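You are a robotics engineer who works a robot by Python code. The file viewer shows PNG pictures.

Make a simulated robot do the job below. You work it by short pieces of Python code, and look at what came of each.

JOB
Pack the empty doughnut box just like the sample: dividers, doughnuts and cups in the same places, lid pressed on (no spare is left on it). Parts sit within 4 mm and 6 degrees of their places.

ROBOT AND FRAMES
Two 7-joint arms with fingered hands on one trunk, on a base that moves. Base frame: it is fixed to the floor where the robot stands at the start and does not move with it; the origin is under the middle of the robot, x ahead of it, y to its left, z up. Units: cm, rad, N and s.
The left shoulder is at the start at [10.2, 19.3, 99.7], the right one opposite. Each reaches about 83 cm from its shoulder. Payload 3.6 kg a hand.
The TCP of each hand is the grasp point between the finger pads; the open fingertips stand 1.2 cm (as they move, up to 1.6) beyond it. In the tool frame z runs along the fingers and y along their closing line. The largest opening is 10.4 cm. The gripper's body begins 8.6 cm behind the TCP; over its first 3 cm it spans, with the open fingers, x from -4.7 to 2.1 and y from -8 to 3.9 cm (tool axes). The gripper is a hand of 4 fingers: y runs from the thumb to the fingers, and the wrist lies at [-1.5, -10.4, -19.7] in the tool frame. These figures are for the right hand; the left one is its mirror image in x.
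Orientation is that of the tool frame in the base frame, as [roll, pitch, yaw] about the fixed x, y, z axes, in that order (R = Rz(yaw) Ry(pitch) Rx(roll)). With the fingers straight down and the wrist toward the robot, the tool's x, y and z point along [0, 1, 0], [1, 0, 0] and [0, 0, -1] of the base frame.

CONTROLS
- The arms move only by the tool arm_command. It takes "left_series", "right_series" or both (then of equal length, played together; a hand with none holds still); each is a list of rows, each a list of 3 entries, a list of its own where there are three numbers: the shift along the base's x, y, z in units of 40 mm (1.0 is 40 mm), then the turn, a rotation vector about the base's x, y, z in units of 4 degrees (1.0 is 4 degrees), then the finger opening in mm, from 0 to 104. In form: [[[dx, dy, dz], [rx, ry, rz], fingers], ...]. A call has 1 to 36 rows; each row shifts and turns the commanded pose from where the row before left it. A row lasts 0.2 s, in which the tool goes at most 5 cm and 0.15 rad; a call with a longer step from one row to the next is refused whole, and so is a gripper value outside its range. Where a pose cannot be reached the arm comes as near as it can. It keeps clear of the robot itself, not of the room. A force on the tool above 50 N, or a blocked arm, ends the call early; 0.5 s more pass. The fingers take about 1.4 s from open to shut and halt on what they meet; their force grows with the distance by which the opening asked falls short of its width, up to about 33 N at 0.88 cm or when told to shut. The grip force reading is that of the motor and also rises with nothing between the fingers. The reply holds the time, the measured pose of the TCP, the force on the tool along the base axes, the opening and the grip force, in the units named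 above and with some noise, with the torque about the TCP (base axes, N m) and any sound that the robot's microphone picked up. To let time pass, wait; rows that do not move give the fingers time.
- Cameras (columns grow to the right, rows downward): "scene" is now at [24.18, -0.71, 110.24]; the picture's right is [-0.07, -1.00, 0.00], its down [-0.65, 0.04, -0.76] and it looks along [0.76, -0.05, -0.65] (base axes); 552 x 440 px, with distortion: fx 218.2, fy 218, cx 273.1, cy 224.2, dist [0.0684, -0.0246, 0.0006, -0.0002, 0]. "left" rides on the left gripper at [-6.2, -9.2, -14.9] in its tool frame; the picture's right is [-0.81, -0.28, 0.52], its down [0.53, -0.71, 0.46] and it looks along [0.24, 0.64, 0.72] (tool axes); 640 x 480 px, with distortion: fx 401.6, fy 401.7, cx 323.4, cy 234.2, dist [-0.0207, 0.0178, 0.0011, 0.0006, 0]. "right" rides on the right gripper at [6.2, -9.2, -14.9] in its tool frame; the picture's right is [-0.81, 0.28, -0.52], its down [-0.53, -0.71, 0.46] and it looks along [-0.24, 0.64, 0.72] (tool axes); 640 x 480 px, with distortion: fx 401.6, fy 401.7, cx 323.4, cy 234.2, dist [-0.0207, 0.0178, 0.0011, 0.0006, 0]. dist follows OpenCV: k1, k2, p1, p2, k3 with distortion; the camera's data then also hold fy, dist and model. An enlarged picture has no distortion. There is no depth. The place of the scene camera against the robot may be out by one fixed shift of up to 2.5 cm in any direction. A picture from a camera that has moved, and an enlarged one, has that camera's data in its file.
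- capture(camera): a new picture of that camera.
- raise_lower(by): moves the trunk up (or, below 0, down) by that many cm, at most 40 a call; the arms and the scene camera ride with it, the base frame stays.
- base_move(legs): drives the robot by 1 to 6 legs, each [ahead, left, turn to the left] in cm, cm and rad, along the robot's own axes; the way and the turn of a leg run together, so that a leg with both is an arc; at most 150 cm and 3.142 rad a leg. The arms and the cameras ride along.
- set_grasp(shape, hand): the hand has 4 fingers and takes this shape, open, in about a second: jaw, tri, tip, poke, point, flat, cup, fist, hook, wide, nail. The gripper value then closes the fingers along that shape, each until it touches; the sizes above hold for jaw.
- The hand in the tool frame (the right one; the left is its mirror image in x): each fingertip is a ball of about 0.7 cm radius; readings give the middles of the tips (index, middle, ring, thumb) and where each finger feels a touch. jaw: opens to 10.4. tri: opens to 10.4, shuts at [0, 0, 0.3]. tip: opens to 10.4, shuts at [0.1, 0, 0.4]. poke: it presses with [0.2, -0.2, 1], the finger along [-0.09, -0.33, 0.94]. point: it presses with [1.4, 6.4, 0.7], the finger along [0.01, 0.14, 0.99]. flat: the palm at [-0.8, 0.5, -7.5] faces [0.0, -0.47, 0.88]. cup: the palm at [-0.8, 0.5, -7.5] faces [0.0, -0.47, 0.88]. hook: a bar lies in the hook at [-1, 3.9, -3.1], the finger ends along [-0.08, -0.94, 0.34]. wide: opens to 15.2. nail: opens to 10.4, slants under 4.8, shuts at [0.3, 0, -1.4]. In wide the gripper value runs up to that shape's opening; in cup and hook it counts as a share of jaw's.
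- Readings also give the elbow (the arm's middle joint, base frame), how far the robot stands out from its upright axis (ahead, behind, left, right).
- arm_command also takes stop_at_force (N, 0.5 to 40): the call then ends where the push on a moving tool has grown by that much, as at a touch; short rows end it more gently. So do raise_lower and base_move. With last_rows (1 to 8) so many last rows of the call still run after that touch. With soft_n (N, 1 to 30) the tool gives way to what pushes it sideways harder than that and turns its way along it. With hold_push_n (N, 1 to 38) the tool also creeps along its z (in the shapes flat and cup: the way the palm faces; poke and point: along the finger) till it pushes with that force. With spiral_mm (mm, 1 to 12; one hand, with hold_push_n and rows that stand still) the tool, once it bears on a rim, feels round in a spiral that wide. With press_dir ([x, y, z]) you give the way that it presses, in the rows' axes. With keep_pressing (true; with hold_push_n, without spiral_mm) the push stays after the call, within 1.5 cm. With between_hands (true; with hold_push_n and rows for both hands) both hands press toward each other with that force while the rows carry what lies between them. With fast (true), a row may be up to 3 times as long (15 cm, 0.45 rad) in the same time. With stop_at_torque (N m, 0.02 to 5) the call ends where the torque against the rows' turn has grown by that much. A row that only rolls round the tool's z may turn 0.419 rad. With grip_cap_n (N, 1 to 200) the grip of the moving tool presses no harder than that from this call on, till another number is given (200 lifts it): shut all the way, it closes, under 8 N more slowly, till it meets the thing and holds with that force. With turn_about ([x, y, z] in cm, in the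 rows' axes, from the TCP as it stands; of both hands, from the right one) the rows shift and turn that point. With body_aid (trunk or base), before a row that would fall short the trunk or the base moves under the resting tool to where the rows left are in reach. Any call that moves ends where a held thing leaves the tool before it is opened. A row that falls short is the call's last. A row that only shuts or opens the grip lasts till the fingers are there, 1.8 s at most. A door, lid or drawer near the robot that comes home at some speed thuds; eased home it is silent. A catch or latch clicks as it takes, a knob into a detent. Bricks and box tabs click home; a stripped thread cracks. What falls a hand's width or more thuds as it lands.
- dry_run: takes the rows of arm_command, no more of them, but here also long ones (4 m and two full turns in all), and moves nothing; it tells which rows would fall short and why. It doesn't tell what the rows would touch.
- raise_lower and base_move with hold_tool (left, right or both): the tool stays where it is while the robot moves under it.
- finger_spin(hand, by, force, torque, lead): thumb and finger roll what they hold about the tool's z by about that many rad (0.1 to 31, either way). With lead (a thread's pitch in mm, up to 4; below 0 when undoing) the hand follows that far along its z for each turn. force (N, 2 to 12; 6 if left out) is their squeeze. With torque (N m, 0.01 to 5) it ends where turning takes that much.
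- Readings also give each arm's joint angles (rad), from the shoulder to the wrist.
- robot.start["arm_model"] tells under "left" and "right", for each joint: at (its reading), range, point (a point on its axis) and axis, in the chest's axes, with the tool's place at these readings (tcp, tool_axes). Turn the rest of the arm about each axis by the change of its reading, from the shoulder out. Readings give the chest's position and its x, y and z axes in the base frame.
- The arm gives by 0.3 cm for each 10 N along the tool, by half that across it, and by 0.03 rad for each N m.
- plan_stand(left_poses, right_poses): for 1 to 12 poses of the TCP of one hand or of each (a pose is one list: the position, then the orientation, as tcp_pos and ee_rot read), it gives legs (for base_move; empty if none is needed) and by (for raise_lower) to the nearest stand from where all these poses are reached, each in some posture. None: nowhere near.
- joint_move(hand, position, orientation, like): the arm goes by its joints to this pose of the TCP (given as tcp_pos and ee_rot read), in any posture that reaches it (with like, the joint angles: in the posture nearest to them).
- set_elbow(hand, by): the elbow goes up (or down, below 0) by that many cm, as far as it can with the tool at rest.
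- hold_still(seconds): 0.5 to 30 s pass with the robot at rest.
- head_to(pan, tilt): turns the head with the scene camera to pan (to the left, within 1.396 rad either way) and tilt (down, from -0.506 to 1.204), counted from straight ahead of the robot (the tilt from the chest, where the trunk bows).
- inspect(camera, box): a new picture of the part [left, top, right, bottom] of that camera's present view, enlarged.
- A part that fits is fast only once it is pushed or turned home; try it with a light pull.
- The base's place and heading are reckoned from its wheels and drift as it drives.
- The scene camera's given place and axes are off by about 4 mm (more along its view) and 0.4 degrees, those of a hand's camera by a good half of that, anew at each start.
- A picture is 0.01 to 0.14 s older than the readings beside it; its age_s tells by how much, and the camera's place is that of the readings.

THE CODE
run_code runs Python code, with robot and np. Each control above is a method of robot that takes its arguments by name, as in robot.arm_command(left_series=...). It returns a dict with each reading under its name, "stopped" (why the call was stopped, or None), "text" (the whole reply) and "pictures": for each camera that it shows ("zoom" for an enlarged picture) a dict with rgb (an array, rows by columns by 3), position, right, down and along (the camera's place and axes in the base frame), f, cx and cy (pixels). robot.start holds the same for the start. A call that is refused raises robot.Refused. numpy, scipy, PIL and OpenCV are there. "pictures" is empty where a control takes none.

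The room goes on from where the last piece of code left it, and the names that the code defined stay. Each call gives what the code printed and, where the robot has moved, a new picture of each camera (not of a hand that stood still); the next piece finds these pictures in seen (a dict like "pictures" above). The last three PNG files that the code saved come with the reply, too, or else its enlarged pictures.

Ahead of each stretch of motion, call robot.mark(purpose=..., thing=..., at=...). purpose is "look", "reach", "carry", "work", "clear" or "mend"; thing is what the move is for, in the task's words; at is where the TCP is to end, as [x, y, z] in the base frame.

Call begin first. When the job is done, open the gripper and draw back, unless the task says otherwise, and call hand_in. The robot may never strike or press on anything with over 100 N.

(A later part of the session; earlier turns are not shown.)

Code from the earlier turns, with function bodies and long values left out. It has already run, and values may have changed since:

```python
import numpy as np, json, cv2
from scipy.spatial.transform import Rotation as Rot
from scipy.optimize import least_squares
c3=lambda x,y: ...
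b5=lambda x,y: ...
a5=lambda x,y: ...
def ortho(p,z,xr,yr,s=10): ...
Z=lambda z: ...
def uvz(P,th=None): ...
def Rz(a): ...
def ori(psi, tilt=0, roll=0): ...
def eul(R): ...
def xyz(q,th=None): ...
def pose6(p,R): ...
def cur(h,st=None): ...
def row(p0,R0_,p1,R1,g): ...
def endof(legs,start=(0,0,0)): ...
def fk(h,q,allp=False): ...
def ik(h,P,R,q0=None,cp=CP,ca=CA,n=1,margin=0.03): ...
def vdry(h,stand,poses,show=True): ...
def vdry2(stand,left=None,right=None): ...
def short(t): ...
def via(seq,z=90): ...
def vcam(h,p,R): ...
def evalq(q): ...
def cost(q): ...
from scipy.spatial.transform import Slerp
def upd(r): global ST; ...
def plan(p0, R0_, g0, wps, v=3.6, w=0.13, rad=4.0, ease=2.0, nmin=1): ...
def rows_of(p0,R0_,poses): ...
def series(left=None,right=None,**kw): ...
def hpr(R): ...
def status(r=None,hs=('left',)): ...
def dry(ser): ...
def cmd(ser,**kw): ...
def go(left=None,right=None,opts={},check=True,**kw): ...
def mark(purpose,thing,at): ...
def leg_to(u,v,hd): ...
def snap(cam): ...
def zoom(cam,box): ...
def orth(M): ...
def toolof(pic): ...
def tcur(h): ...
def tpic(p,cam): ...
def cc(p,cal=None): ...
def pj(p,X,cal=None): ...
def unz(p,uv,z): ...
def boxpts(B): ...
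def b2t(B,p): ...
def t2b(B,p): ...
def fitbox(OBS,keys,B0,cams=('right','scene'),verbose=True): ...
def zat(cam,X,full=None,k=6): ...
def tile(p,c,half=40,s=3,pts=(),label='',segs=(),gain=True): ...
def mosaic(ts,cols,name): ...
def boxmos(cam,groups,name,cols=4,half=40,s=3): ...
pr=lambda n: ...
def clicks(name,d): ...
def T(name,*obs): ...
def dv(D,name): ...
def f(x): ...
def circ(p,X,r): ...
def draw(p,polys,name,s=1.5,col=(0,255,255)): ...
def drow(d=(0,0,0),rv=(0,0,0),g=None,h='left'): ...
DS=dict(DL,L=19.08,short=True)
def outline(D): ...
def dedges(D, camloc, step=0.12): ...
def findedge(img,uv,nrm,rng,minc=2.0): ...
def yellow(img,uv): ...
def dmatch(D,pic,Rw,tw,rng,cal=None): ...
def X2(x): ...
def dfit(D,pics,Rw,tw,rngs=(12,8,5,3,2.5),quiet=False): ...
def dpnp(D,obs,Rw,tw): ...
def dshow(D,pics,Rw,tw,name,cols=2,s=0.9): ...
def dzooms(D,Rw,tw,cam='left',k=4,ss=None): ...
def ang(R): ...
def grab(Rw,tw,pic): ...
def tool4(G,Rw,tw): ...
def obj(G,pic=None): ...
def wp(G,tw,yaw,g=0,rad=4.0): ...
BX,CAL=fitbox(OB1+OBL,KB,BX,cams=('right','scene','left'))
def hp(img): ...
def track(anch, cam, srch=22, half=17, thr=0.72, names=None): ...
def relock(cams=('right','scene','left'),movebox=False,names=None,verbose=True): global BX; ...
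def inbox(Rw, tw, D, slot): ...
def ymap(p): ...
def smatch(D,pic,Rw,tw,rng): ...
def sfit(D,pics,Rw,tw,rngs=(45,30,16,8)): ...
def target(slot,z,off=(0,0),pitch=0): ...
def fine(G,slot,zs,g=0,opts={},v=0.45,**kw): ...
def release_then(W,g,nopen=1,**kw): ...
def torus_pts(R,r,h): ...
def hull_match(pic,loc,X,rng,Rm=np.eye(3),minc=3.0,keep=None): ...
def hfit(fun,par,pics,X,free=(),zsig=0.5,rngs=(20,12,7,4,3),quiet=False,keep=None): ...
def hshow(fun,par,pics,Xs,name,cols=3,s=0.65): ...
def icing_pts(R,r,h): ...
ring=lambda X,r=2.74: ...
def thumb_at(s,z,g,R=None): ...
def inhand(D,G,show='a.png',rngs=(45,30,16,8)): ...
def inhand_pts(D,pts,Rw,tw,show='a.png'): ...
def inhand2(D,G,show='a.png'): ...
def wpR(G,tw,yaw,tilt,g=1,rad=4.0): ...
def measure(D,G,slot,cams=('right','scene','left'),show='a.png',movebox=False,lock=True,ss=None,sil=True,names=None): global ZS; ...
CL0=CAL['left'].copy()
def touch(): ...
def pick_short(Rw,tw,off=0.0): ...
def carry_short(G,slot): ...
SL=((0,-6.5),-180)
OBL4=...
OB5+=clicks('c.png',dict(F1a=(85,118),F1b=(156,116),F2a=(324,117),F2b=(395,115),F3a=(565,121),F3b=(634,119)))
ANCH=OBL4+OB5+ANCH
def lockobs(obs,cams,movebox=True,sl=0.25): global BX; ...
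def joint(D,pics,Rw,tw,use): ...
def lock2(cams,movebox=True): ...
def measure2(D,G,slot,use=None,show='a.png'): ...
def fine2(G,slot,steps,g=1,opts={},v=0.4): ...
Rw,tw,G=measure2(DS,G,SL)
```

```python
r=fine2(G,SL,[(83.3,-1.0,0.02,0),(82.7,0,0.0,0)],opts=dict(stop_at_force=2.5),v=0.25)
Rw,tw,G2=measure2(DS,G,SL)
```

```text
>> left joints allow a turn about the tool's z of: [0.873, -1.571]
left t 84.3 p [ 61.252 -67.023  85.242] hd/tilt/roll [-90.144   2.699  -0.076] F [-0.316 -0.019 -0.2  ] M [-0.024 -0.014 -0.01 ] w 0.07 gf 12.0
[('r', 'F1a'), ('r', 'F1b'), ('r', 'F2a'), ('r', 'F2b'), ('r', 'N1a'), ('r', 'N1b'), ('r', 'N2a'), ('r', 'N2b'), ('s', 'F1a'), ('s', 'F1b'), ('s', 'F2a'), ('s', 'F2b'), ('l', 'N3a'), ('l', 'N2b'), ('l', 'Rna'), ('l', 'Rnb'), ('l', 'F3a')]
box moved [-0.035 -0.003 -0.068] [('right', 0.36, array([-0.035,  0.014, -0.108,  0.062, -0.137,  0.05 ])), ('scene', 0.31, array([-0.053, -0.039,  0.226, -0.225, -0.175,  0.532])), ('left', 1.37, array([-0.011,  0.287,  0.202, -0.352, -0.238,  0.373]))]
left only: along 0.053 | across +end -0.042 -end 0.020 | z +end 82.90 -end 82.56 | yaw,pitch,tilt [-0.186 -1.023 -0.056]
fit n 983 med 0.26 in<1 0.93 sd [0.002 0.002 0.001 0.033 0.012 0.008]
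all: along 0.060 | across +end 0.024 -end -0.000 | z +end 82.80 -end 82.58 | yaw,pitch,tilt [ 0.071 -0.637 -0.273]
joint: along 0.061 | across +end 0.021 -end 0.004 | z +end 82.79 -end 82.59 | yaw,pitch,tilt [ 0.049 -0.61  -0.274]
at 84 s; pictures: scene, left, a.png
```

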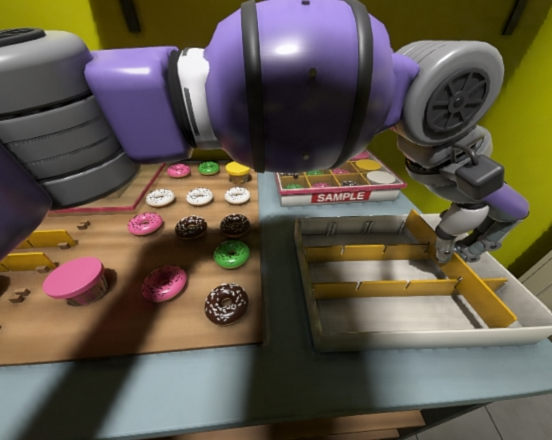

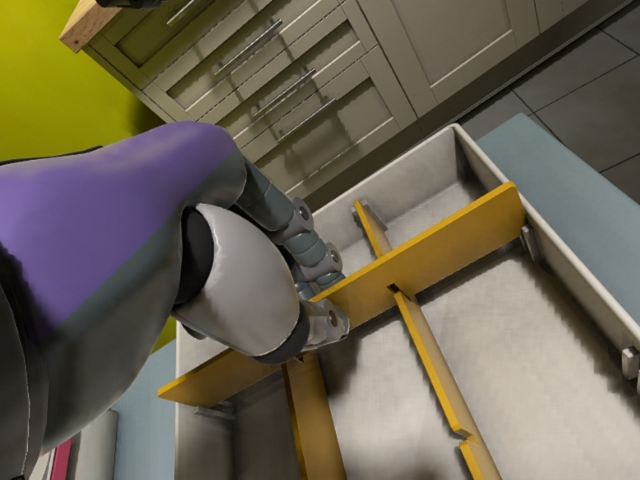

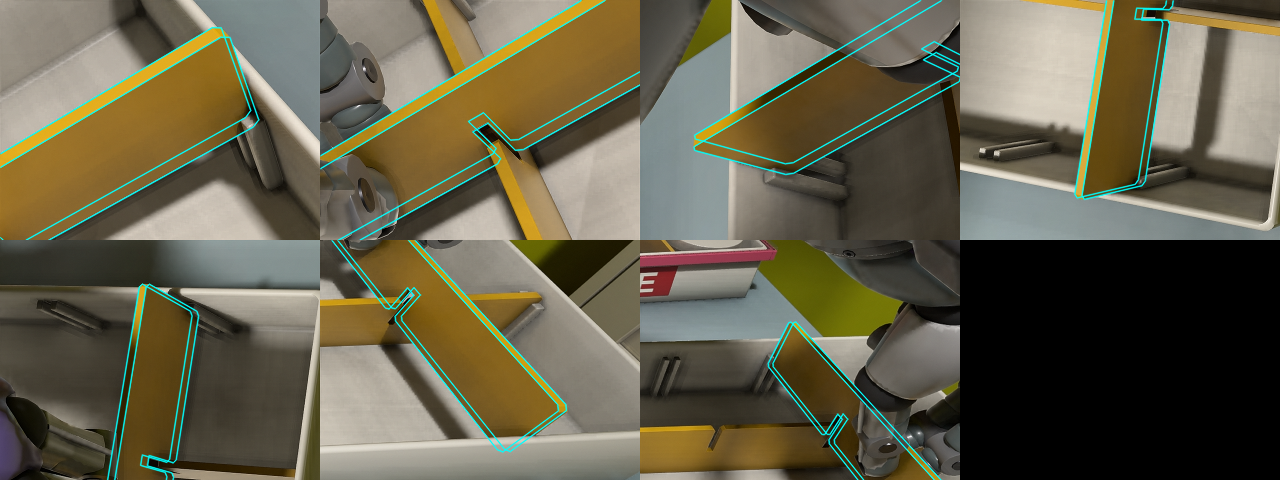

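```python
G=G2
r=fine2(G,SL,[(82.3,0,0.01,0),(80.2,0,0.0,0)],opts=dict(stop_at_force=4),v=0.4)
Rw,tw=obj(G);inbox(Rw,tw,DS,SL)
za=zoom('left',[340,150,560,315]);zb=zoom('left',[140,320,330,462])
```

```text
STOPPED stopped in row 8 (left hand): the force on the tool changed by as much as was asked; the commanded pose now lies on the row's line, as far along as the tool got
>> left joints allow a turn about the tool's z of: [0.873, -1.571] | stopped in row 8 (left hand): the force on the tool changed by as much as was asked; the commanded pose now lies on the row's line, as far along as the tool got
left t 86.7 p [ 61.255 -66.91   82.937] hd/tilt/roll [-90.212   2.837   0.762] F [-0.141  0.245  1.6  ] M [0.017 0.026 0.04 ] w 0.09 gf 11.8
along 0.023 | across +end -0.098 -end -0.092 | z +end 80.35 -end 80.43 | yaw,pitch,tilt [-0.02   0.23  -0.152]
at 87 s; pictures: scene, left, 1137_zoom.png, 1138_zoom.png
```

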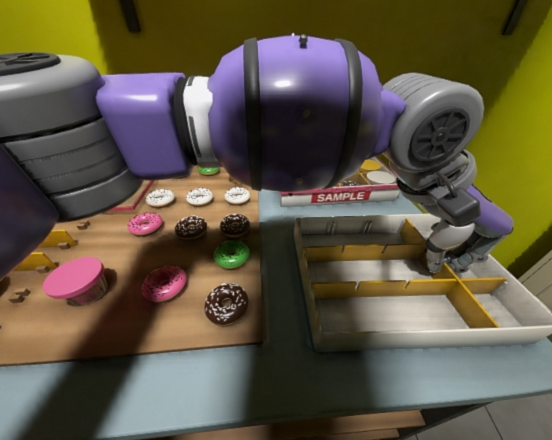

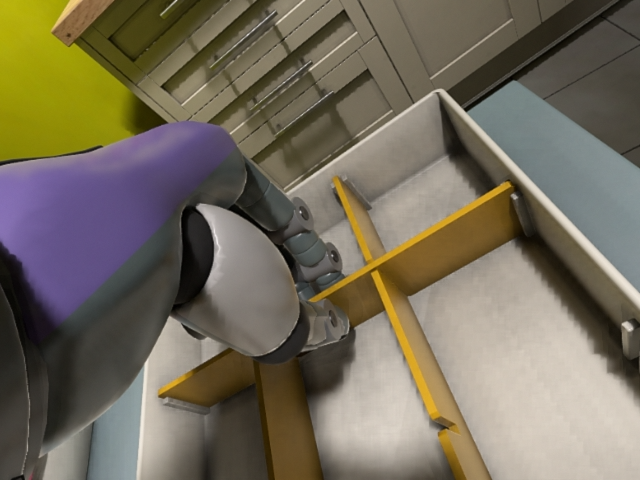

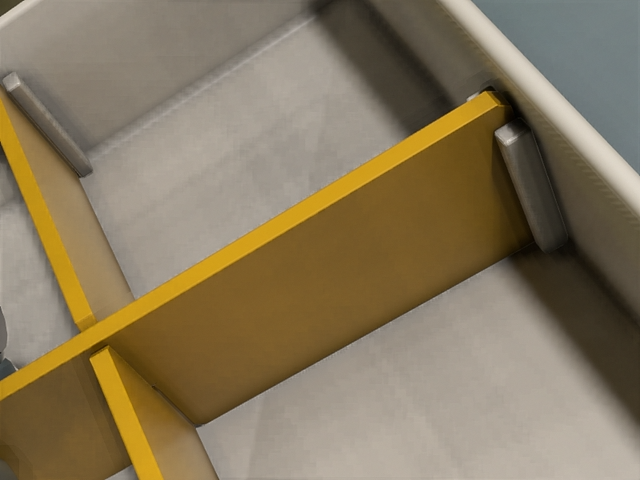

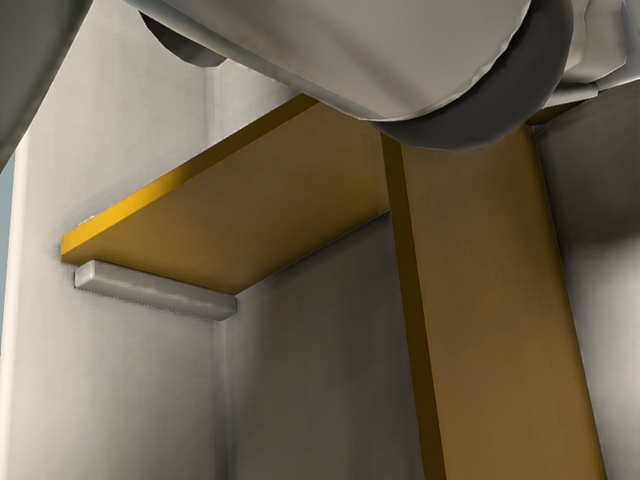

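```python
CL90=CAL['left'].copy()
def to_short(u,v):
    p0,R0_=tcur('left')
    mark('clear','short divider',p0+[0,0,5])
    r=cmd({'left_series':[drow(g=16)]})
    mark('reach','short divider',[u,v,83.6])
    W=[(p0+[0,0,5.5],R0_,16,2.5),((69,-32,90.5),ori(-45,2,0),16,12),((u-0.2,v-2,89.3),ori(-2,2,0),16),((u,v,86.6),ori(0,2,0),16)]
    go(W);CAL['left']=CL0.copy()
def find_short(u,v=-1.25):
    Rw,tw=Rz(np.radians(-90)),np.array([u,v,81.07]);zs=dzooms(DS,Rw,tw)
    Rw,tw=sfit(DS,zs,Rw,tw,rngs=(30,16,8));Rw,tw=dfit(DS,zs,Rw,tw,rngs=(6,4,3,2.5));print(ang(Rw),tw);dshow(DS,zs,Rw,tw,'a.png',cols=3,s=0.65);return Rw,tw
to_short(70.9,-1.25)
Rw,tw=find_short(71.0)
```

```text
>> left joints allow a turn about the tool's z of: [2.967, -2.793]
left t 93.2 p [70.9   -1.172 86.486] hd/tilt/roll [ 0.134  1.947 -0.329] F [0.419 0.405 0.1  ] M [-0.027 -0.024  0.01 ] w 1.71 gf 0.1
fit n 385 med 0.15 in<1 0.97 sd [0.004 0.002 0.009 0.069 0.044 0.039]
[-89.905  -0.447  -0.007] [71.213 -1.289 80.763]
at 93 s; pictures: scene, left, a.png
```

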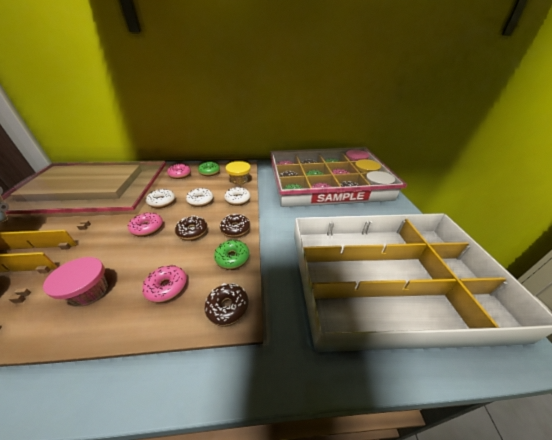

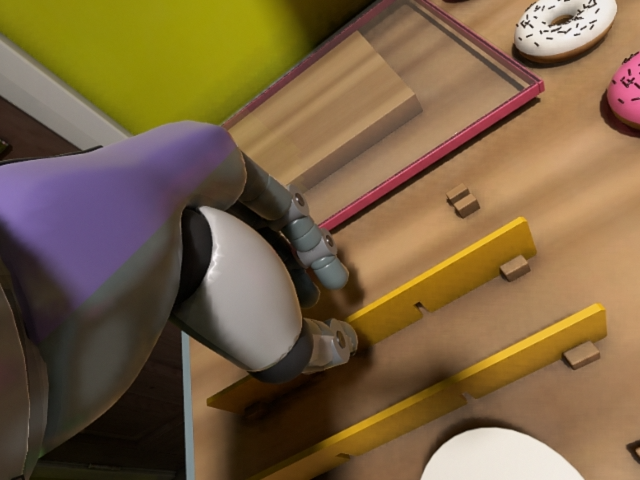

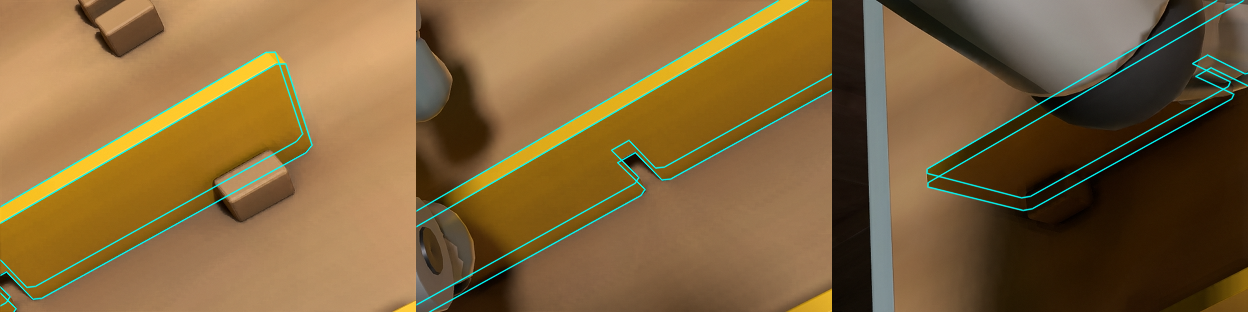

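```python
L9=snap('left');print('white cup far edge',unz(L9,[(422,478),(490,428),(584,478)],84.8))
G=pick_short(Rw,tw)
```

```text
white cup far edge [[63.705 -2.238 84.8  ]
 [64.257 -5.229 84.8  ]
 [62.052 -7.044 84.8  ]]
>> left joints allow a turn about the tool's z of: [3.142, -2.793]
left t 95.2 p [71.236 -1.24  83.453] hd/tilt/roll [0.088 2.152 0.337] F [-0.181 -0.676 -0.3  ] M [-0.039  0.01   0.03 ] w 1.61 gf 0.0
>> left joints allow a turn about the tool's z of: [3.142, -2.793]
left t 97.5 p [71.246 -1.231 83.467] hd/tilt/roll [0.091 2.181 0.334] F [ 1.011 -0.478  0.   ] M [0.017 0.026 0.01 ] w 0.57 gf 11.4
[[-0.77, 0.7, 0.26], [0.76, 0.75, 0.31], [2.44, -0.54, -6.28], [-0.05, -0.56, 0.09]] [[-0.79, 0.2, 0.27], [0.78, 0.17, 0.18], None, [0.06, -0.04, 0.2]]
fit n 219 med 0.17 in<1 0.86 sd [0.009 0.004 0.016 0.119 0.073 0.082]
in tool: angles [-0.263 -1.026 -1.83 ] top mid [-0.003  0.027 -0.621] | world [-90.211  -0.682   0.349] [71.271 -1.278 80.689]
at 97 s; pictures: scene, left, a.png
```

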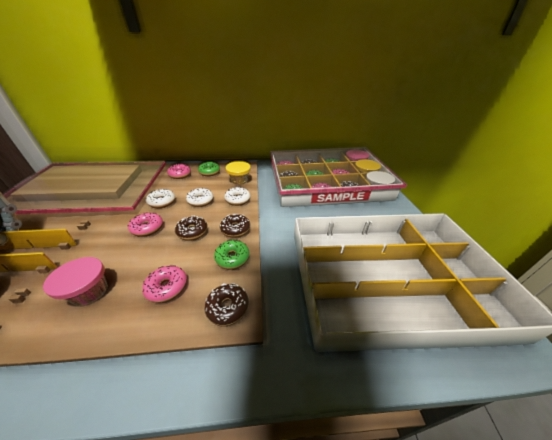

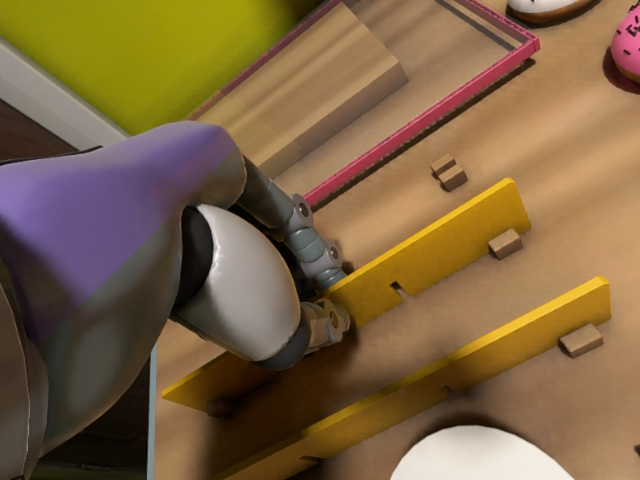

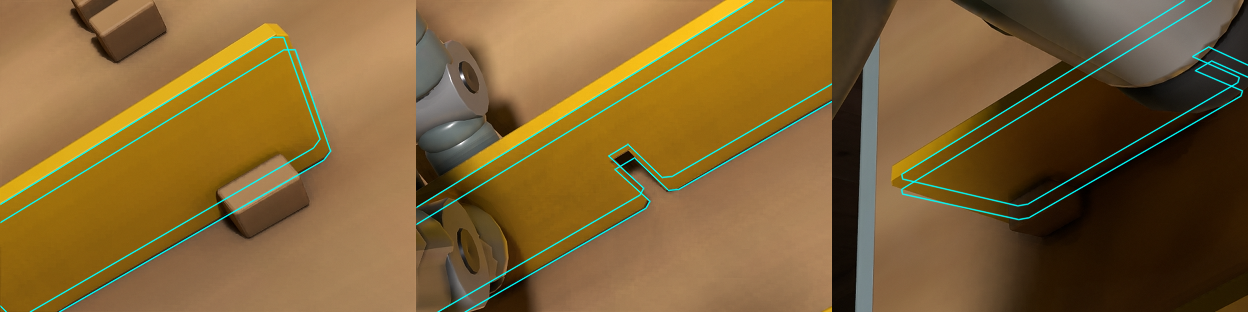

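```python
G=inhand(DS,G,rngs=(30,16,8))
assert abs((G[0]@[0,0,3.4]+G[1])[2]+0.85)<0.3
SL=((0,0),-180)
carry_short(G,SL);CAL['left']=CL90.copy()
Rw,tw,G1=measure2(DS,G,SL)
```

```text
fit n 345 med 0.16 in<1 0.96 sd [0.004 0.002 0.007 0.056 0.052 0.038]
in tool: angles [-0.096 -0.695 -6.522] top mid [-0.021  0.188 -0.814] | world [-90.031  -0.357  -4.342] [71.146 -1.277 80.897]
29 every row is in reach
>> left joints allow a turn about the tool's z of: [1.396, -2.443]
left t 103.2 p [ 61.671 -60.723  87.723] hd/tilt/roll [-91.239   6.384   0.44 ] F [-0.516 -0.379  0.2  ] M [ 0.015  0.017 -0.01 ] w 0.53 gf 11.6
[[-0.77, 0.7, 0.26], [0.87, 0.65, 0.29], [2.65, -0.34, -6.6], [-0.05, -0.56, 0.09]] [[-0.83, 0.26, 0.32], [0.87, 0.19, 0.14], None, [0.0, -0.18, 0.21]]
[('r', 'F1a'), ('r', 'F1b'), ('r', 'N1a'), ('r', 'N1b'), ('r', 'N2a'), ('r', 'N2b'), ('r', 'N3b'), ('r', 'F2a'), ('r', 'F2b'), ('s', 'F1a'), ('s', 'F1b'), ('s', 'F2a'), ('s', 'Rnb'), ('l', 'Rna'), ('l', 'Rnb')]
box moved [0.011 0.068 0.047] [('right', 0.44, array([-0.056,  0.04 , -0.108,  0.06 , -0.134,  0.053])), ('scene', 0.68, array([-0.045, -0.029,  0.277, -0.224, -0.157,  0.54 ])), ('left', 1.18, array([ 0.035,  0.229,  0.259, -0.358, -0.207,  0.338]))]
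left only: along 0.203 | across +end 0.410 -end 0.140 | z +end 84.97 -end 85.11 | yaw,pitch,tilt [0.807 0.408 0.94 ]
fit n 993 med 0.35 in<1 0.94 sd [0.003 0.002 0.001 0.039 0.012 0.01 ]
all: along -0.154 | across +end 0.547 -end 0.309 | z +end 84.75 -end 84.85 | yaw,pitch,tilt [0.712 0.314 0.073]
joint: along -0.158 | across +end 0.531 -end 0.306 | z +end 84.75 -end 84.86 | yaw,pitch,tilt [ 0.673  0.346 -0.158]
at 103 s; pictures: scene, left, a.png
```

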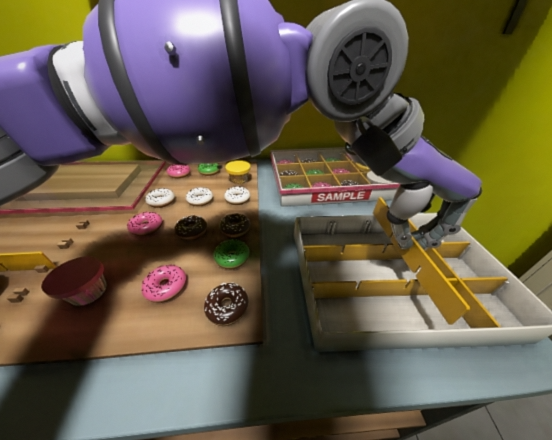

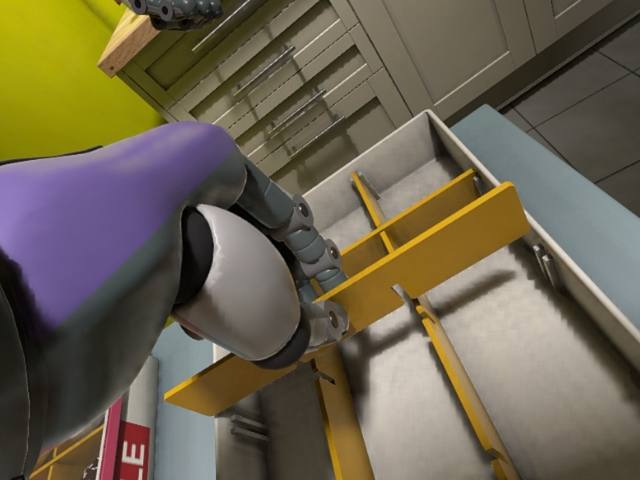

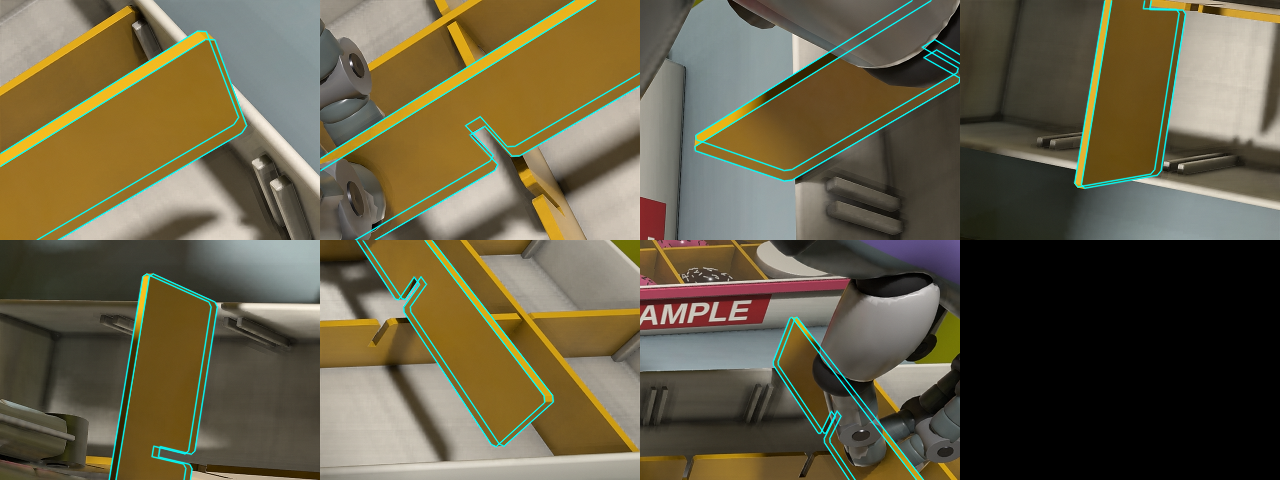

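```python
boxmos('left',[pr('N2'),pr('F2'),['N3a'],['Rna'],['Rnb'],['NR']],'b.png',cols=3,half=100,s=2)
```

```text
at 103 s; pictures: b.png
```

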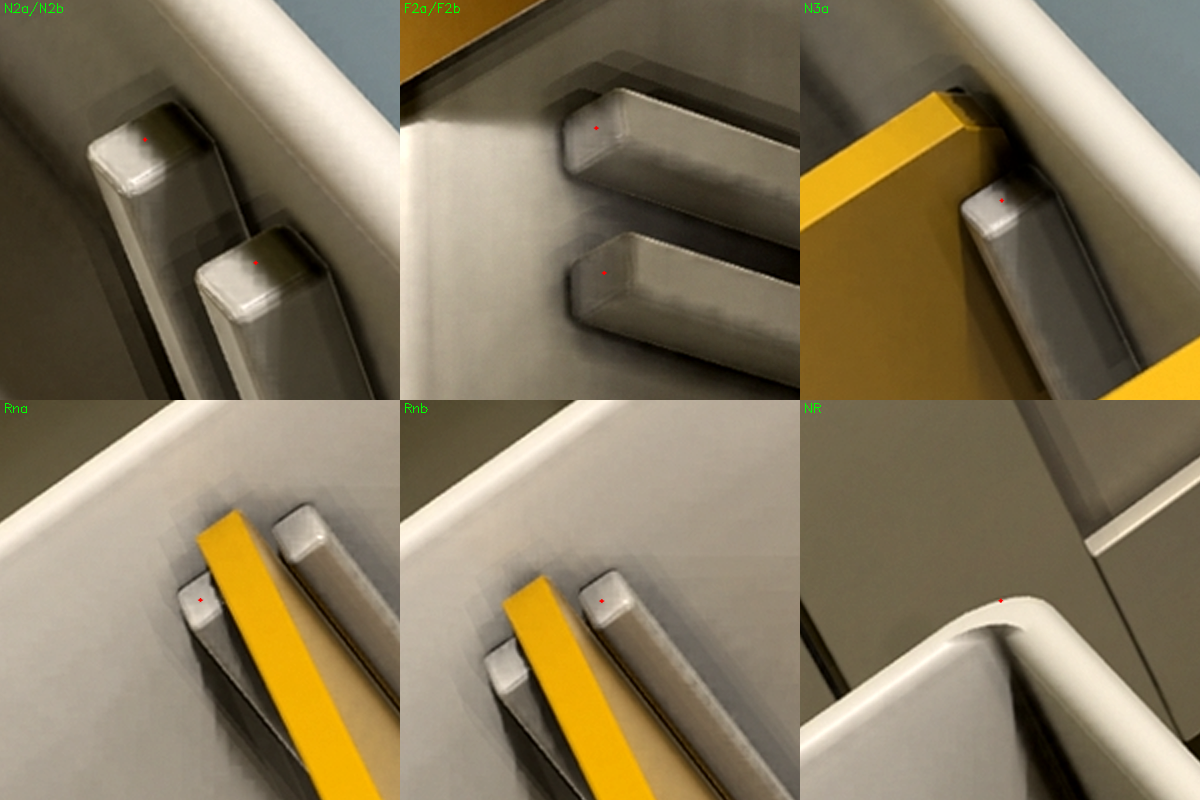

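```python
OBL6=clicks('b.png',dict(N2b=(152,149),N2a=(263,274),F2b=(595,135),F2a=(602,281),N3a=(1008,202),Rna=(206,602),Rnb=(608,600)))
ANCH=OBL6+ANCH
lockobs(OBL6,('left',),False,0.15)
Rw,tw,G=measure2(DS,G1,SL,OBL6,None)
r=fine2(G,SL,[(84.85,-0.8,0.1,0),(84.55,-1.5,0.12,0),(84.25,-1.5,-0.04,0),(83.8,-0.4,-0.03,0)],opts=dict(stop_at_force=2.5),v=0.25)
Rw,tw,G=measure2(DS,G,SL)
```

```text
box moved [0. 0. 0.] [('left', 0.59, array([ 0.05 ,  0.18 ,  0.25 , -0.276, -0.1  ,  0.282]))]
left only: along -0.140 | across +end 0.583 -end 0.343 | z +end 84.74 -end 84.86 | yaw,pitch,tilt [0.72  0.352 0.036]
fit n 986 med 0.46 in<1 0.8 sd [0.002 0.002 0.001 0.047 0.012 0.01 ]
all: along -0.163 | across +end 0.560 -end 0.328 | z +end 84.77 -end 84.87 | yaw,pitch,tilt [0.696 0.319 0.001]
joint: along -0.156 | across +end 0.558 -end 0.330 | z +end 84.75 -end 84.86 | yaw,pitch,tilt [0.682 0.347 0.245]
STOPPED stopped in row 8 (left hand): the force on the tool changed by as much as was asked; the commanded pose now lies on the row's line, as far along as the tool got
>> left joints allow a turn about the tool's z of: [1.571, -2.443] | stopped in row 8 (left hand): the force on the tool changed by as much as was asked; the commanded pose now lies on the row's line, as far along as the tool got
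left t 105.7 p [ 61.665 -60.193  86.849] hd/tilt/roll [-91.571   6.339  -0.449] F [ 0.721 -0.4    1.4  ] M [-0.02  -0.036  0.   ] w 0.52 gf 12.1
[('r', 'F1a'), ('r', 'F1b'), ('r', 'N1a'), ('r', 'N1b'), ('r', 'N3b'), ('s', 'F1a'), ('s', 'F1b'), ('s', 'Rnb'), ('l', 'N2a'), ('l', 'F2a'), ('l', 'N3a'), ('l', 'Rna'), ('l', 'Rnb')]
box moved [-0.004  0.004  0.003] [('right', 0.24, array([-0.064,  0.041, -0.098,  0.054, -0.135,  0.051])), ('scene', 0.21, array([-0.035, -0.023,  0.291, -0.218, -0.156,  0.548])), ('left', 0.36, array([ 0.176,  0.199,  0.264, -0.318,  0.045,  0.221]))]
left only: along -0.245 | across +end 0.247 -end -0.421 | z +end 83.42 -end 84.45 | yaw,pitch,tilt [2.    3.094 0.769]
fit n 862 med 0.53 in<1 0.8 sd [0.003 0.003 0.002 0.054 0.015 0.012]
all: along -0.245 | across +end 0.267 -end -0.444 | z +end 83.38 -end 84.45 | yaw,pitch,tilt [2.133 3.204 0.599]
joint: along -0.260 | across +end 0.263 -end -0.447 | z +end 83.36 -end 84.45 | yaw,pitch,tilt [2.129 3.254 0.781]
at 106 s; pictures: scene, left, a.png
```

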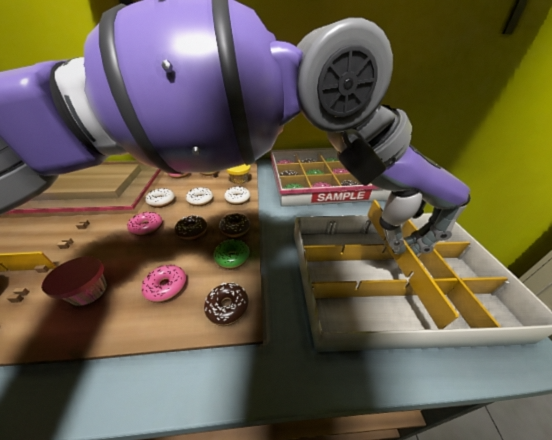

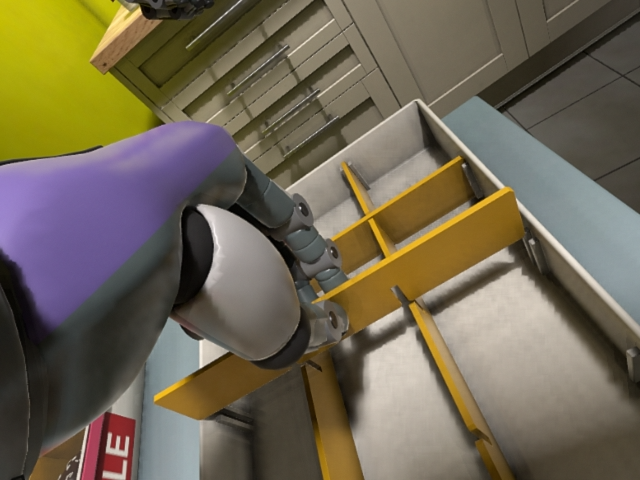

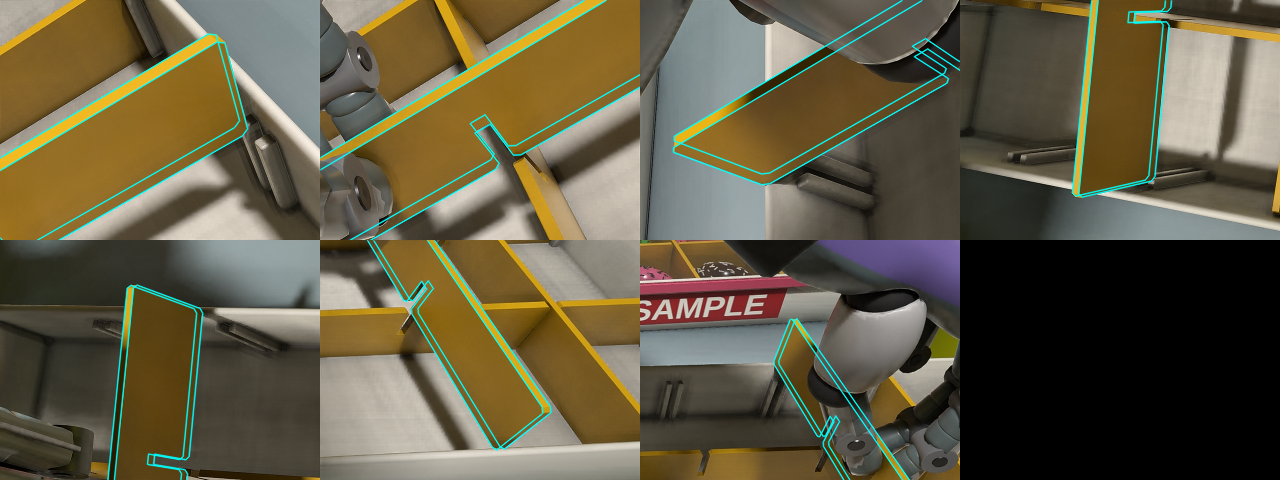

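```python
mark('mend','short divider',[61.3,-60.2,87.5])
r=fine2(G1,SL,[(84.75,-0.5,-0.1,0),(85.0,-2.5,0.3,0)],v=0.4)
Rw,tw,G=measure2(DS,G1,SL)
```

```text
>> left joints allow a turn about the tool's z of: [1.396, -2.443]
left t 107.0 p [ 61.333 -60.27   87.897] hd/tilt/roll [-92.121   6.243  -2.158] F [-0.561 -0.16   0.7  ] M [ 0.029 -0.008  0.01 ] w 0.53 gf 12.2
[('r', 'F1a'), ('r', 'F1b'), ('r', 'F2b'), ('r', 'N1a'), ('r', 'N1b'), ('r', 'N2a'), ('r', 'N2b'), ('r', 'N3b'), ('r', 'F2a'), ('s', 'F1a'), ('s', 'F1b'), ('s', 'Rnb'), ('l', 'N2a'), ('l', 'N2b'), ('l', 'F2a'), ('l', 'N3a'), ('l', 'Rna'), ('l', 'Rnb')]
box moved [ 0.004 -0.001  0.001] [('right', 0.49, array([-0.066,  0.049, -0.098,  0.043, -0.137,  0.052])), ('scene', 0.21, array([-0.036, -0.023,  0.302, -0.215, -0.15 ,  0.558])), ('left', 0.69, array([ 0.227,  0.273,  0.311, -0.266,  0.233, -0.06 ]))]
left only: along 0.315 | across +end 0.120 -end -0.180 | z +end 85.22 -end 84.44 | yaw,pitch,tilt [ 0.899 -2.331 -0.268]
fit n 983 med 0.51 in<1 0.84 sd [0.002 0.003 0.001 0.055 0.012 0.011]
all: along 0.304 | across +end 0.076 -end -0.196 | z +end 85.24 -end 84.45 | yaw,pitch,tilt [ 0.812 -2.373 -0.578]
joint: along 0.309 | across +end 0.087 -end -0.196 | z +end 85.23 -end 84.43 | yaw,pitch,tilt [ 0.845 -2.398 -0.207]
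at 107 s; pictures: scene, left, a.png
```

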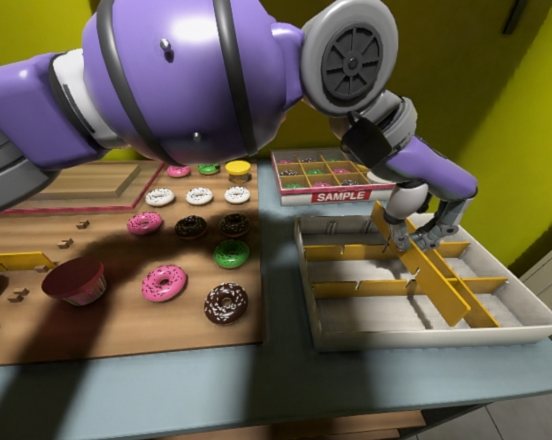

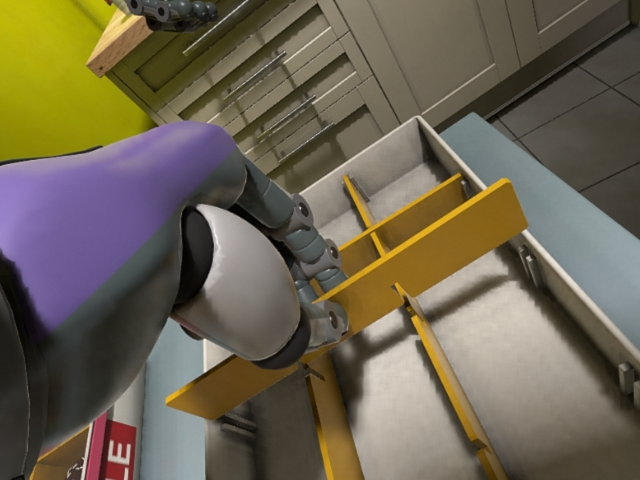

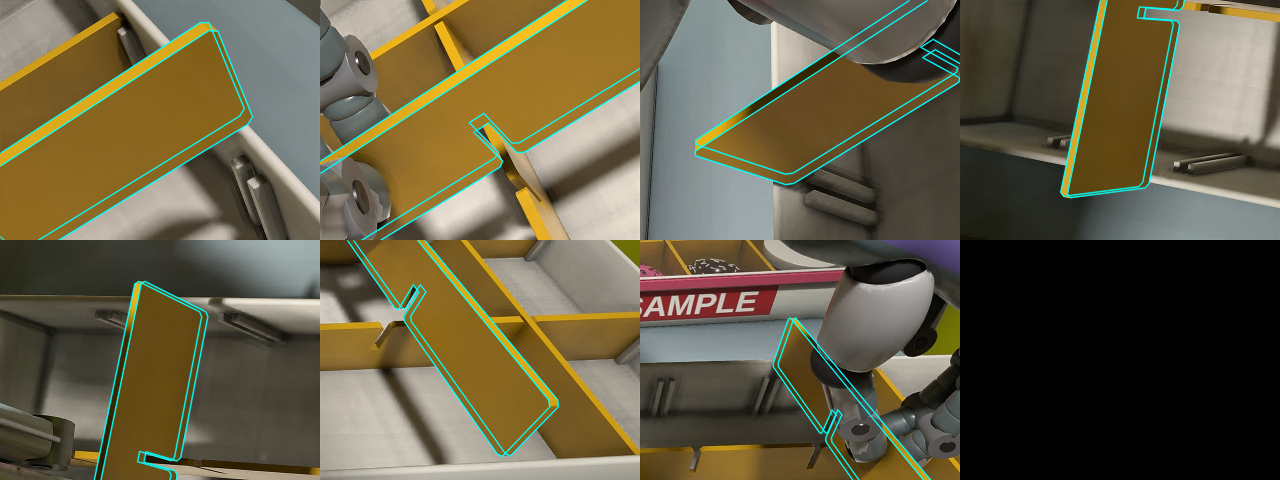

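```python
mark('carry','short divider',[61.6,-60.3,83.1])
r=fine2(G,SL,[(84.35,-2.4,0.25,0),(84.33,-2.4,-0.1,0),(83.85,-0.6,-0.07,0)],opts=dict(stop_at_force=2.5),v=0.17)
Rw,tw,G2=measure2(DS,G,SL)
```

```text
>> left joints allow a turn about the tool's z of: [1.396, -2.443]
left t 109.3 p [ 61.633 -60.259  86.894] hd/tilt/roll [-93.139   6.711  -0.41 ] F [-0.728 -0.012  0.2  ] M [0.   0.   0.01] w 0.54 gf 11.8
[('r', 'F1a'), ('r', 'F1b'), ('r', 'F2b'), ('r', 'N1a'), ('r', 'N1b'), ('r', 'N2b'), ('r', 'N3b'), ('s', 'F1a'), ('s', 'F1b'), ('s', 'Rnb'), ('l', 'Rna'), ('l', 'Rnb')]
box moved [0.021 0.014 0.025] [('right', 0.65, array([-0.063,  0.046, -0.089,  0.043, -0.12 ,  0.041])), ('scene', 0.19, array([-0.043, -0.029,  0.301, -0.214, -0.146,  0.57 ])), ('left', 0.03, array([ 0.275,  0.204,  0.286, -0.406,  0.334, -0.032]))]
left only: along -0.044 | across +end 0.319 -end -0.187 | z +end 83.82 -end 84.02 | yaw,pitch,tilt [1.516 0.613 1.159]
fit n 860 med 0.38 in<1 0.81 sd [0.003 0.002 0.002 0.043 0.014 0.012]
all: along -0.046 | across +end 0.246 -end -0.184 | z +end 83.92 -end 84.02 | yaw,pitch,tilt [1.285 0.322 1.336]
joint: along -0.044 | across +end 0.240 -end -0.254 | z +end 83.93 -end 83.97 | yaw,pitch,tilt [1.477 0.139 1.023]
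at 109 s; pictures: scene, left, a.png
```

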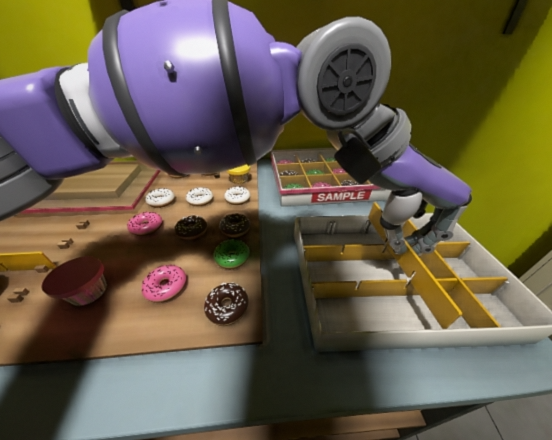

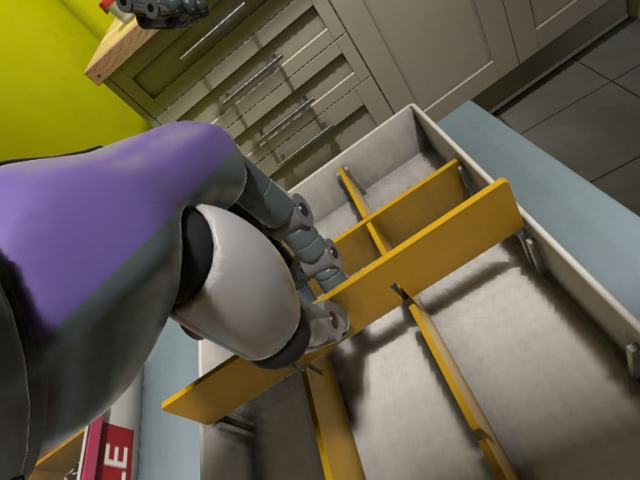

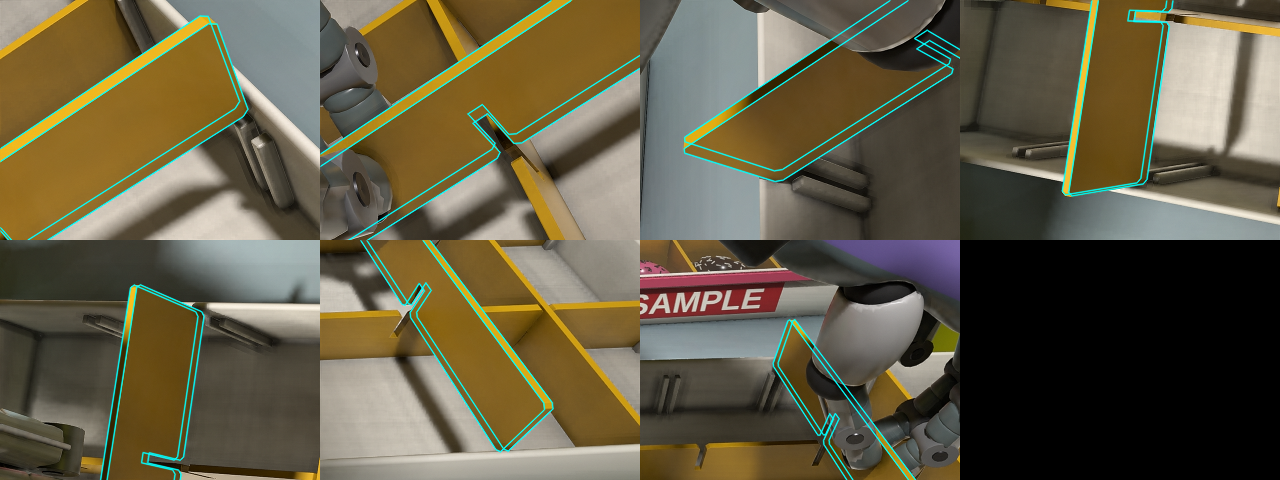

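```python
def gmix(A,B,k=0.5):
    return Slerp([0,1],Rot.from_matrix([A[0],B[0]]))(k).as_matrix(),A[1]*(1-k)+B[1]*k
Gm=gmix(G,G2,0.5);Gm=(Gm[0],G2[1])
r=fine2(Gm,SL,[(83.78,0,0.04,0)],v=0.1)
Rw,tw,G3=measure2(DS,G2,SL)
```

```text
>> left joints allow a turn about the tool's z of: [1.396, -2.443]
left t 110.1 p [ 61.371 -60.448  86.809] hd/tilt/roll [-93.573   5.742   0.032] F [ 0.638  0.45  -0.3  ] M [ 0.024  0.014 -0.01 ] w 0.52 gf 11.7
[('r', 'F1a'), ('r', 'F1b'), ('r', 'F2b'), ('r', 'N1a'), ('r', 'N1b'), ('r', 'N3b'), ('s', 'F1a'), ('s', 'F1b'), ('s', 'Rnb'), ('l', 'N2a'), ('l', 'N3a'), ('l', 'Rna'), ('l', 'Rnb')]
box moved [-0.023 -0.021 -0.029] [('right', 0.27, array([-0.061,  0.054, -0.075,  0.05 , -0.124,  0.029])), ('scene', 0.14, array([-0.036, -0.029,  0.295, -0.215, -0.153,  0.567])), ('left', 0.47, array([ 0.057,  0.324,  0.179, -0.339,  0.095,  0.357]))]
left only: along 0.022 | across +end 0.142 -end -0.080 | z +end 83.87 -end 83.98 | yaw,pitch,tilt [0.665 0.325 0.403]
fit n 771 med 0.35 in<1 0.86 sd [0.003 0.003 0.001 0.051 0.012 0.011]
all: along 0.023 | across +end 0.178 -end -0.070 | z +end 83.77 -end 83.92 | yaw,pitch,tilt [ 0.743  0.457 -0.382]
joint: along 0.029 | across +end 0.202 -end -0.116 | z +end 83.75 -end 83.84 | yaw,pitch,tilt [0.952 0.259 0.328]
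at 110 s; pictures: scene, a.png
```

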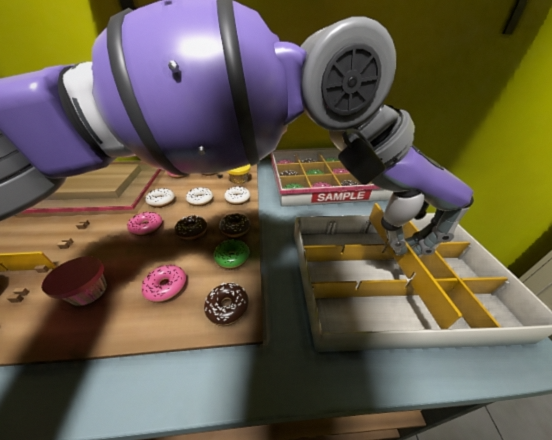

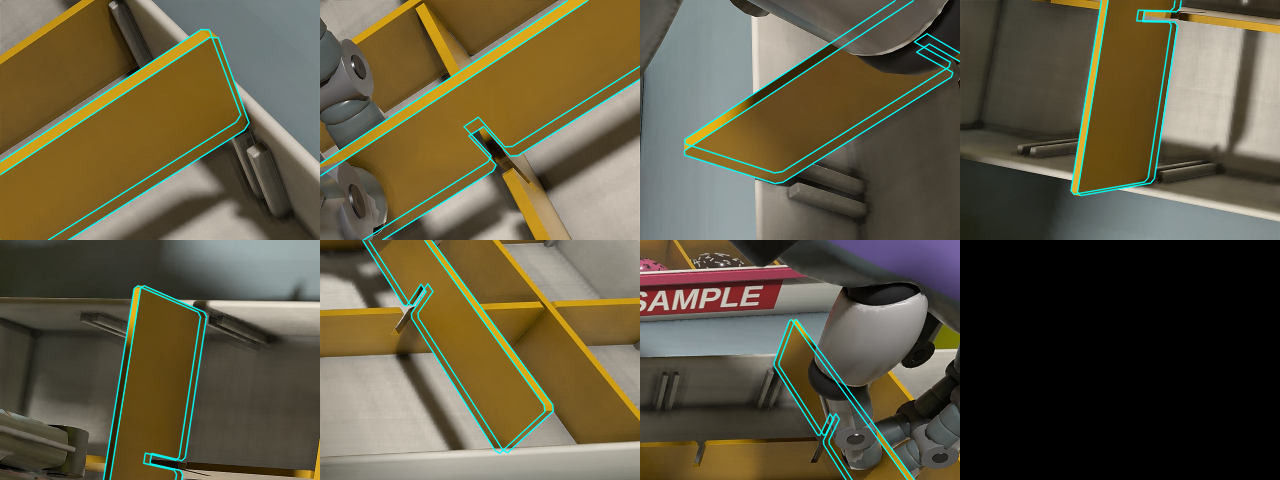

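```python
r=fine2(G3,SL,[(83.62,0,0.01,0)],v=0.1)
Rw,tw,G=measure2(DS,G3,SL)
```

```text
>> left joints allow a turn about the tool's z of: [1.396, -2.443]
left t 110.9 p [ 61.442 -60.417  86.548] hd/tilt/roll [-94.431   5.759  -0.099] F [ 0.212 -0.367 -0.4  ] M [ 0.019 -0.005  0.04 ] w 0.52 gf 11.8
[('r', 'F1a'), ('r', 'F1b'), ('r', 'N1a'), ('r', 'N1b'), ('r', 'N3b'), ('s', 'F1a'), ('s', 'F1b'), ('s', 'Rnb'), ('l', 'N2a'), ('l', 'N3a'), ('l', 'Rna'), ('l', 'Rnb')]
box moved [ 0.016  0.027 -0.029] [('right', 0.4, array([-0.066,  0.049, -0.084,  0.029, -0.119,  0.025])), ('scene', 0.14, array([-0.041, -0.028,  0.306, -0.217, -0.145,  0.562])), ('left', 0.46, array([ 0.098,  0.378,  0.222, -0.588,  0.042,  0.737]))]
left only: along 0.061 | across +end 0.067 -end 0.097 | z +end 83.62 -end 83.57 | yaw,pitch,tilt [-0.09  -0.163  0.678]
fit n 979 med 0.37 in<1 0.85 sd [0.002 0.002 0.001 0.043 0.014 0.012]
all: along 0.048 | across +end 0.070 -end 0.031 | z +end 83.62 -end 83.65 | yaw,pitch,tilt [0.117 0.094 0.646]
joint: along 0.044 | across +end 0.059 -end 0.041 | z +end 83.61 -end 83.67 | yaw,pitch,tilt [0.054 0.185 0.444]
at 111 s; pictures: scene, a.png
```

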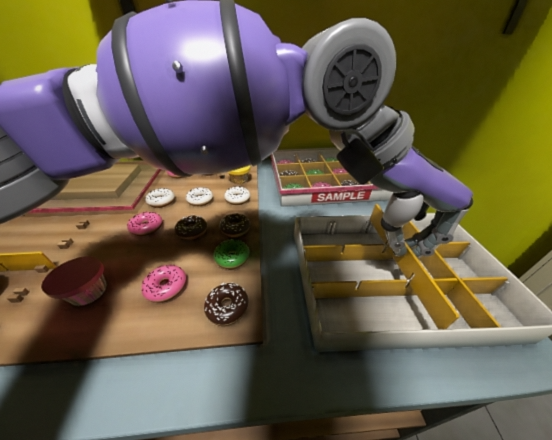

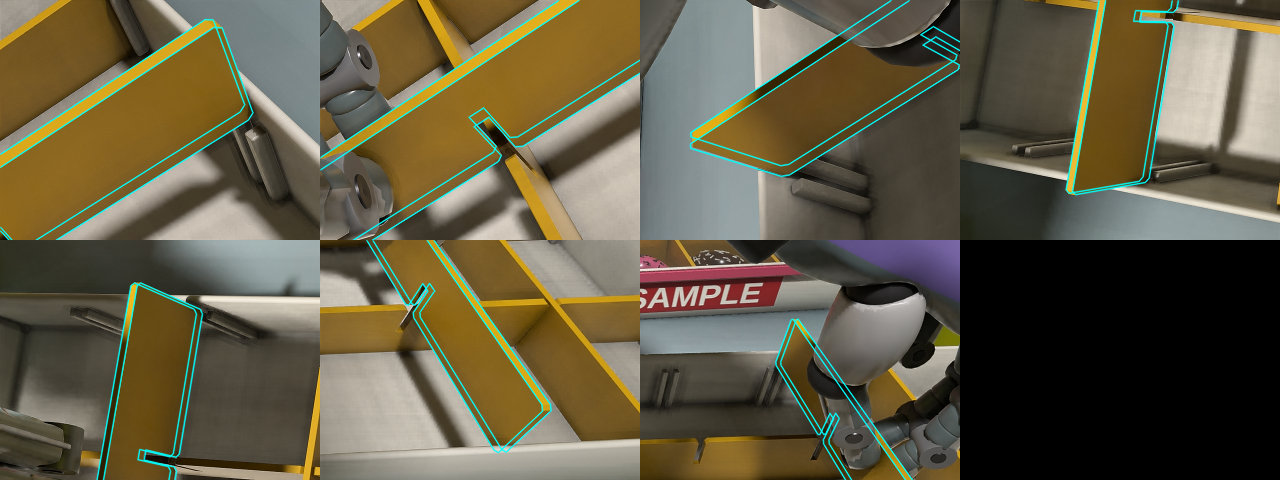

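```python
def shift_slot(slot,steps,opts={}):
    Rb=Rz(np.radians(BX['yaw']+slot[1]))
    r=cmd({'left_series':[drow(Rb@np.array(s,float)) for s in steps]},**opts);status(r);return r
shift_slot(SL,[(-0.02,-0.05,-0.08),(0,0,-0.15),(0,0,-0.2),(0,0,-0.25),(0,0,-0.2)],dict(stop_at_force=2.5))
Rw,tw,G2=measure2(DS,G,SL)
```

```text
>> left joints allow a turn about the tool's z of: [1.396, -2.443]
left t 112.2 p [ 61.532 -60.315  85.659] hd/tilt/roll [-94.339   5.737  -0.238] F [-0.516 -0.379 -1.   ] M [ 0.003  0.01  -0.03 ] w 0.52 gf 11.7
[('r', 'F1a'), ('r', 'F1b'), ('r', 'N1a'), ('r', 'N1b'), ('r', 'N2b'), ('r', 'N3b'), ('s', 'F1a'), ('s', 'F1b'), ('s', 'Rnb'), ('l', 'N2a'), ('l', 'N3a'), ('l', 'Rna'), ('l', 'Rnb')]
box moved [ 0.004 -0.001  0.049] [('right', 0.5, array([-0.073,  0.053, -0.078,  0.028, -0.12 ,  0.036])), ('scene', 0.11, array([-0.039, -0.033,  0.311, -0.22 , -0.144,  0.565])), ('left', 1.05, array([ 0.077,  0.293,  0.216, -0.586,  0.101,  0.437]))]
left only: along -0.017 | across +end 0.039 -end 0.054 | z +end 82.74 -end 82.79 | yaw,pitch,tilt [-0.045  0.128  0.535]
fit n 903 med 0.36 in<1 0.86 sd [0.003 0.002 0.001 0.038 0.013 0.012]
all: along -0.037 | across +end 0.005 -end 0.008 | z +end 82.79 -end 82.86 | yaw,pitch,tilt [-0.008  0.19   0.607]
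joint: along -0.039 | across +end -0.016 -end 0.019 | z +end 82.79 -end 82.89 | yaw,pitch,tilt [-0.107  0.299  0.205]
at 112 s; pictures: scene, left, a.png
```

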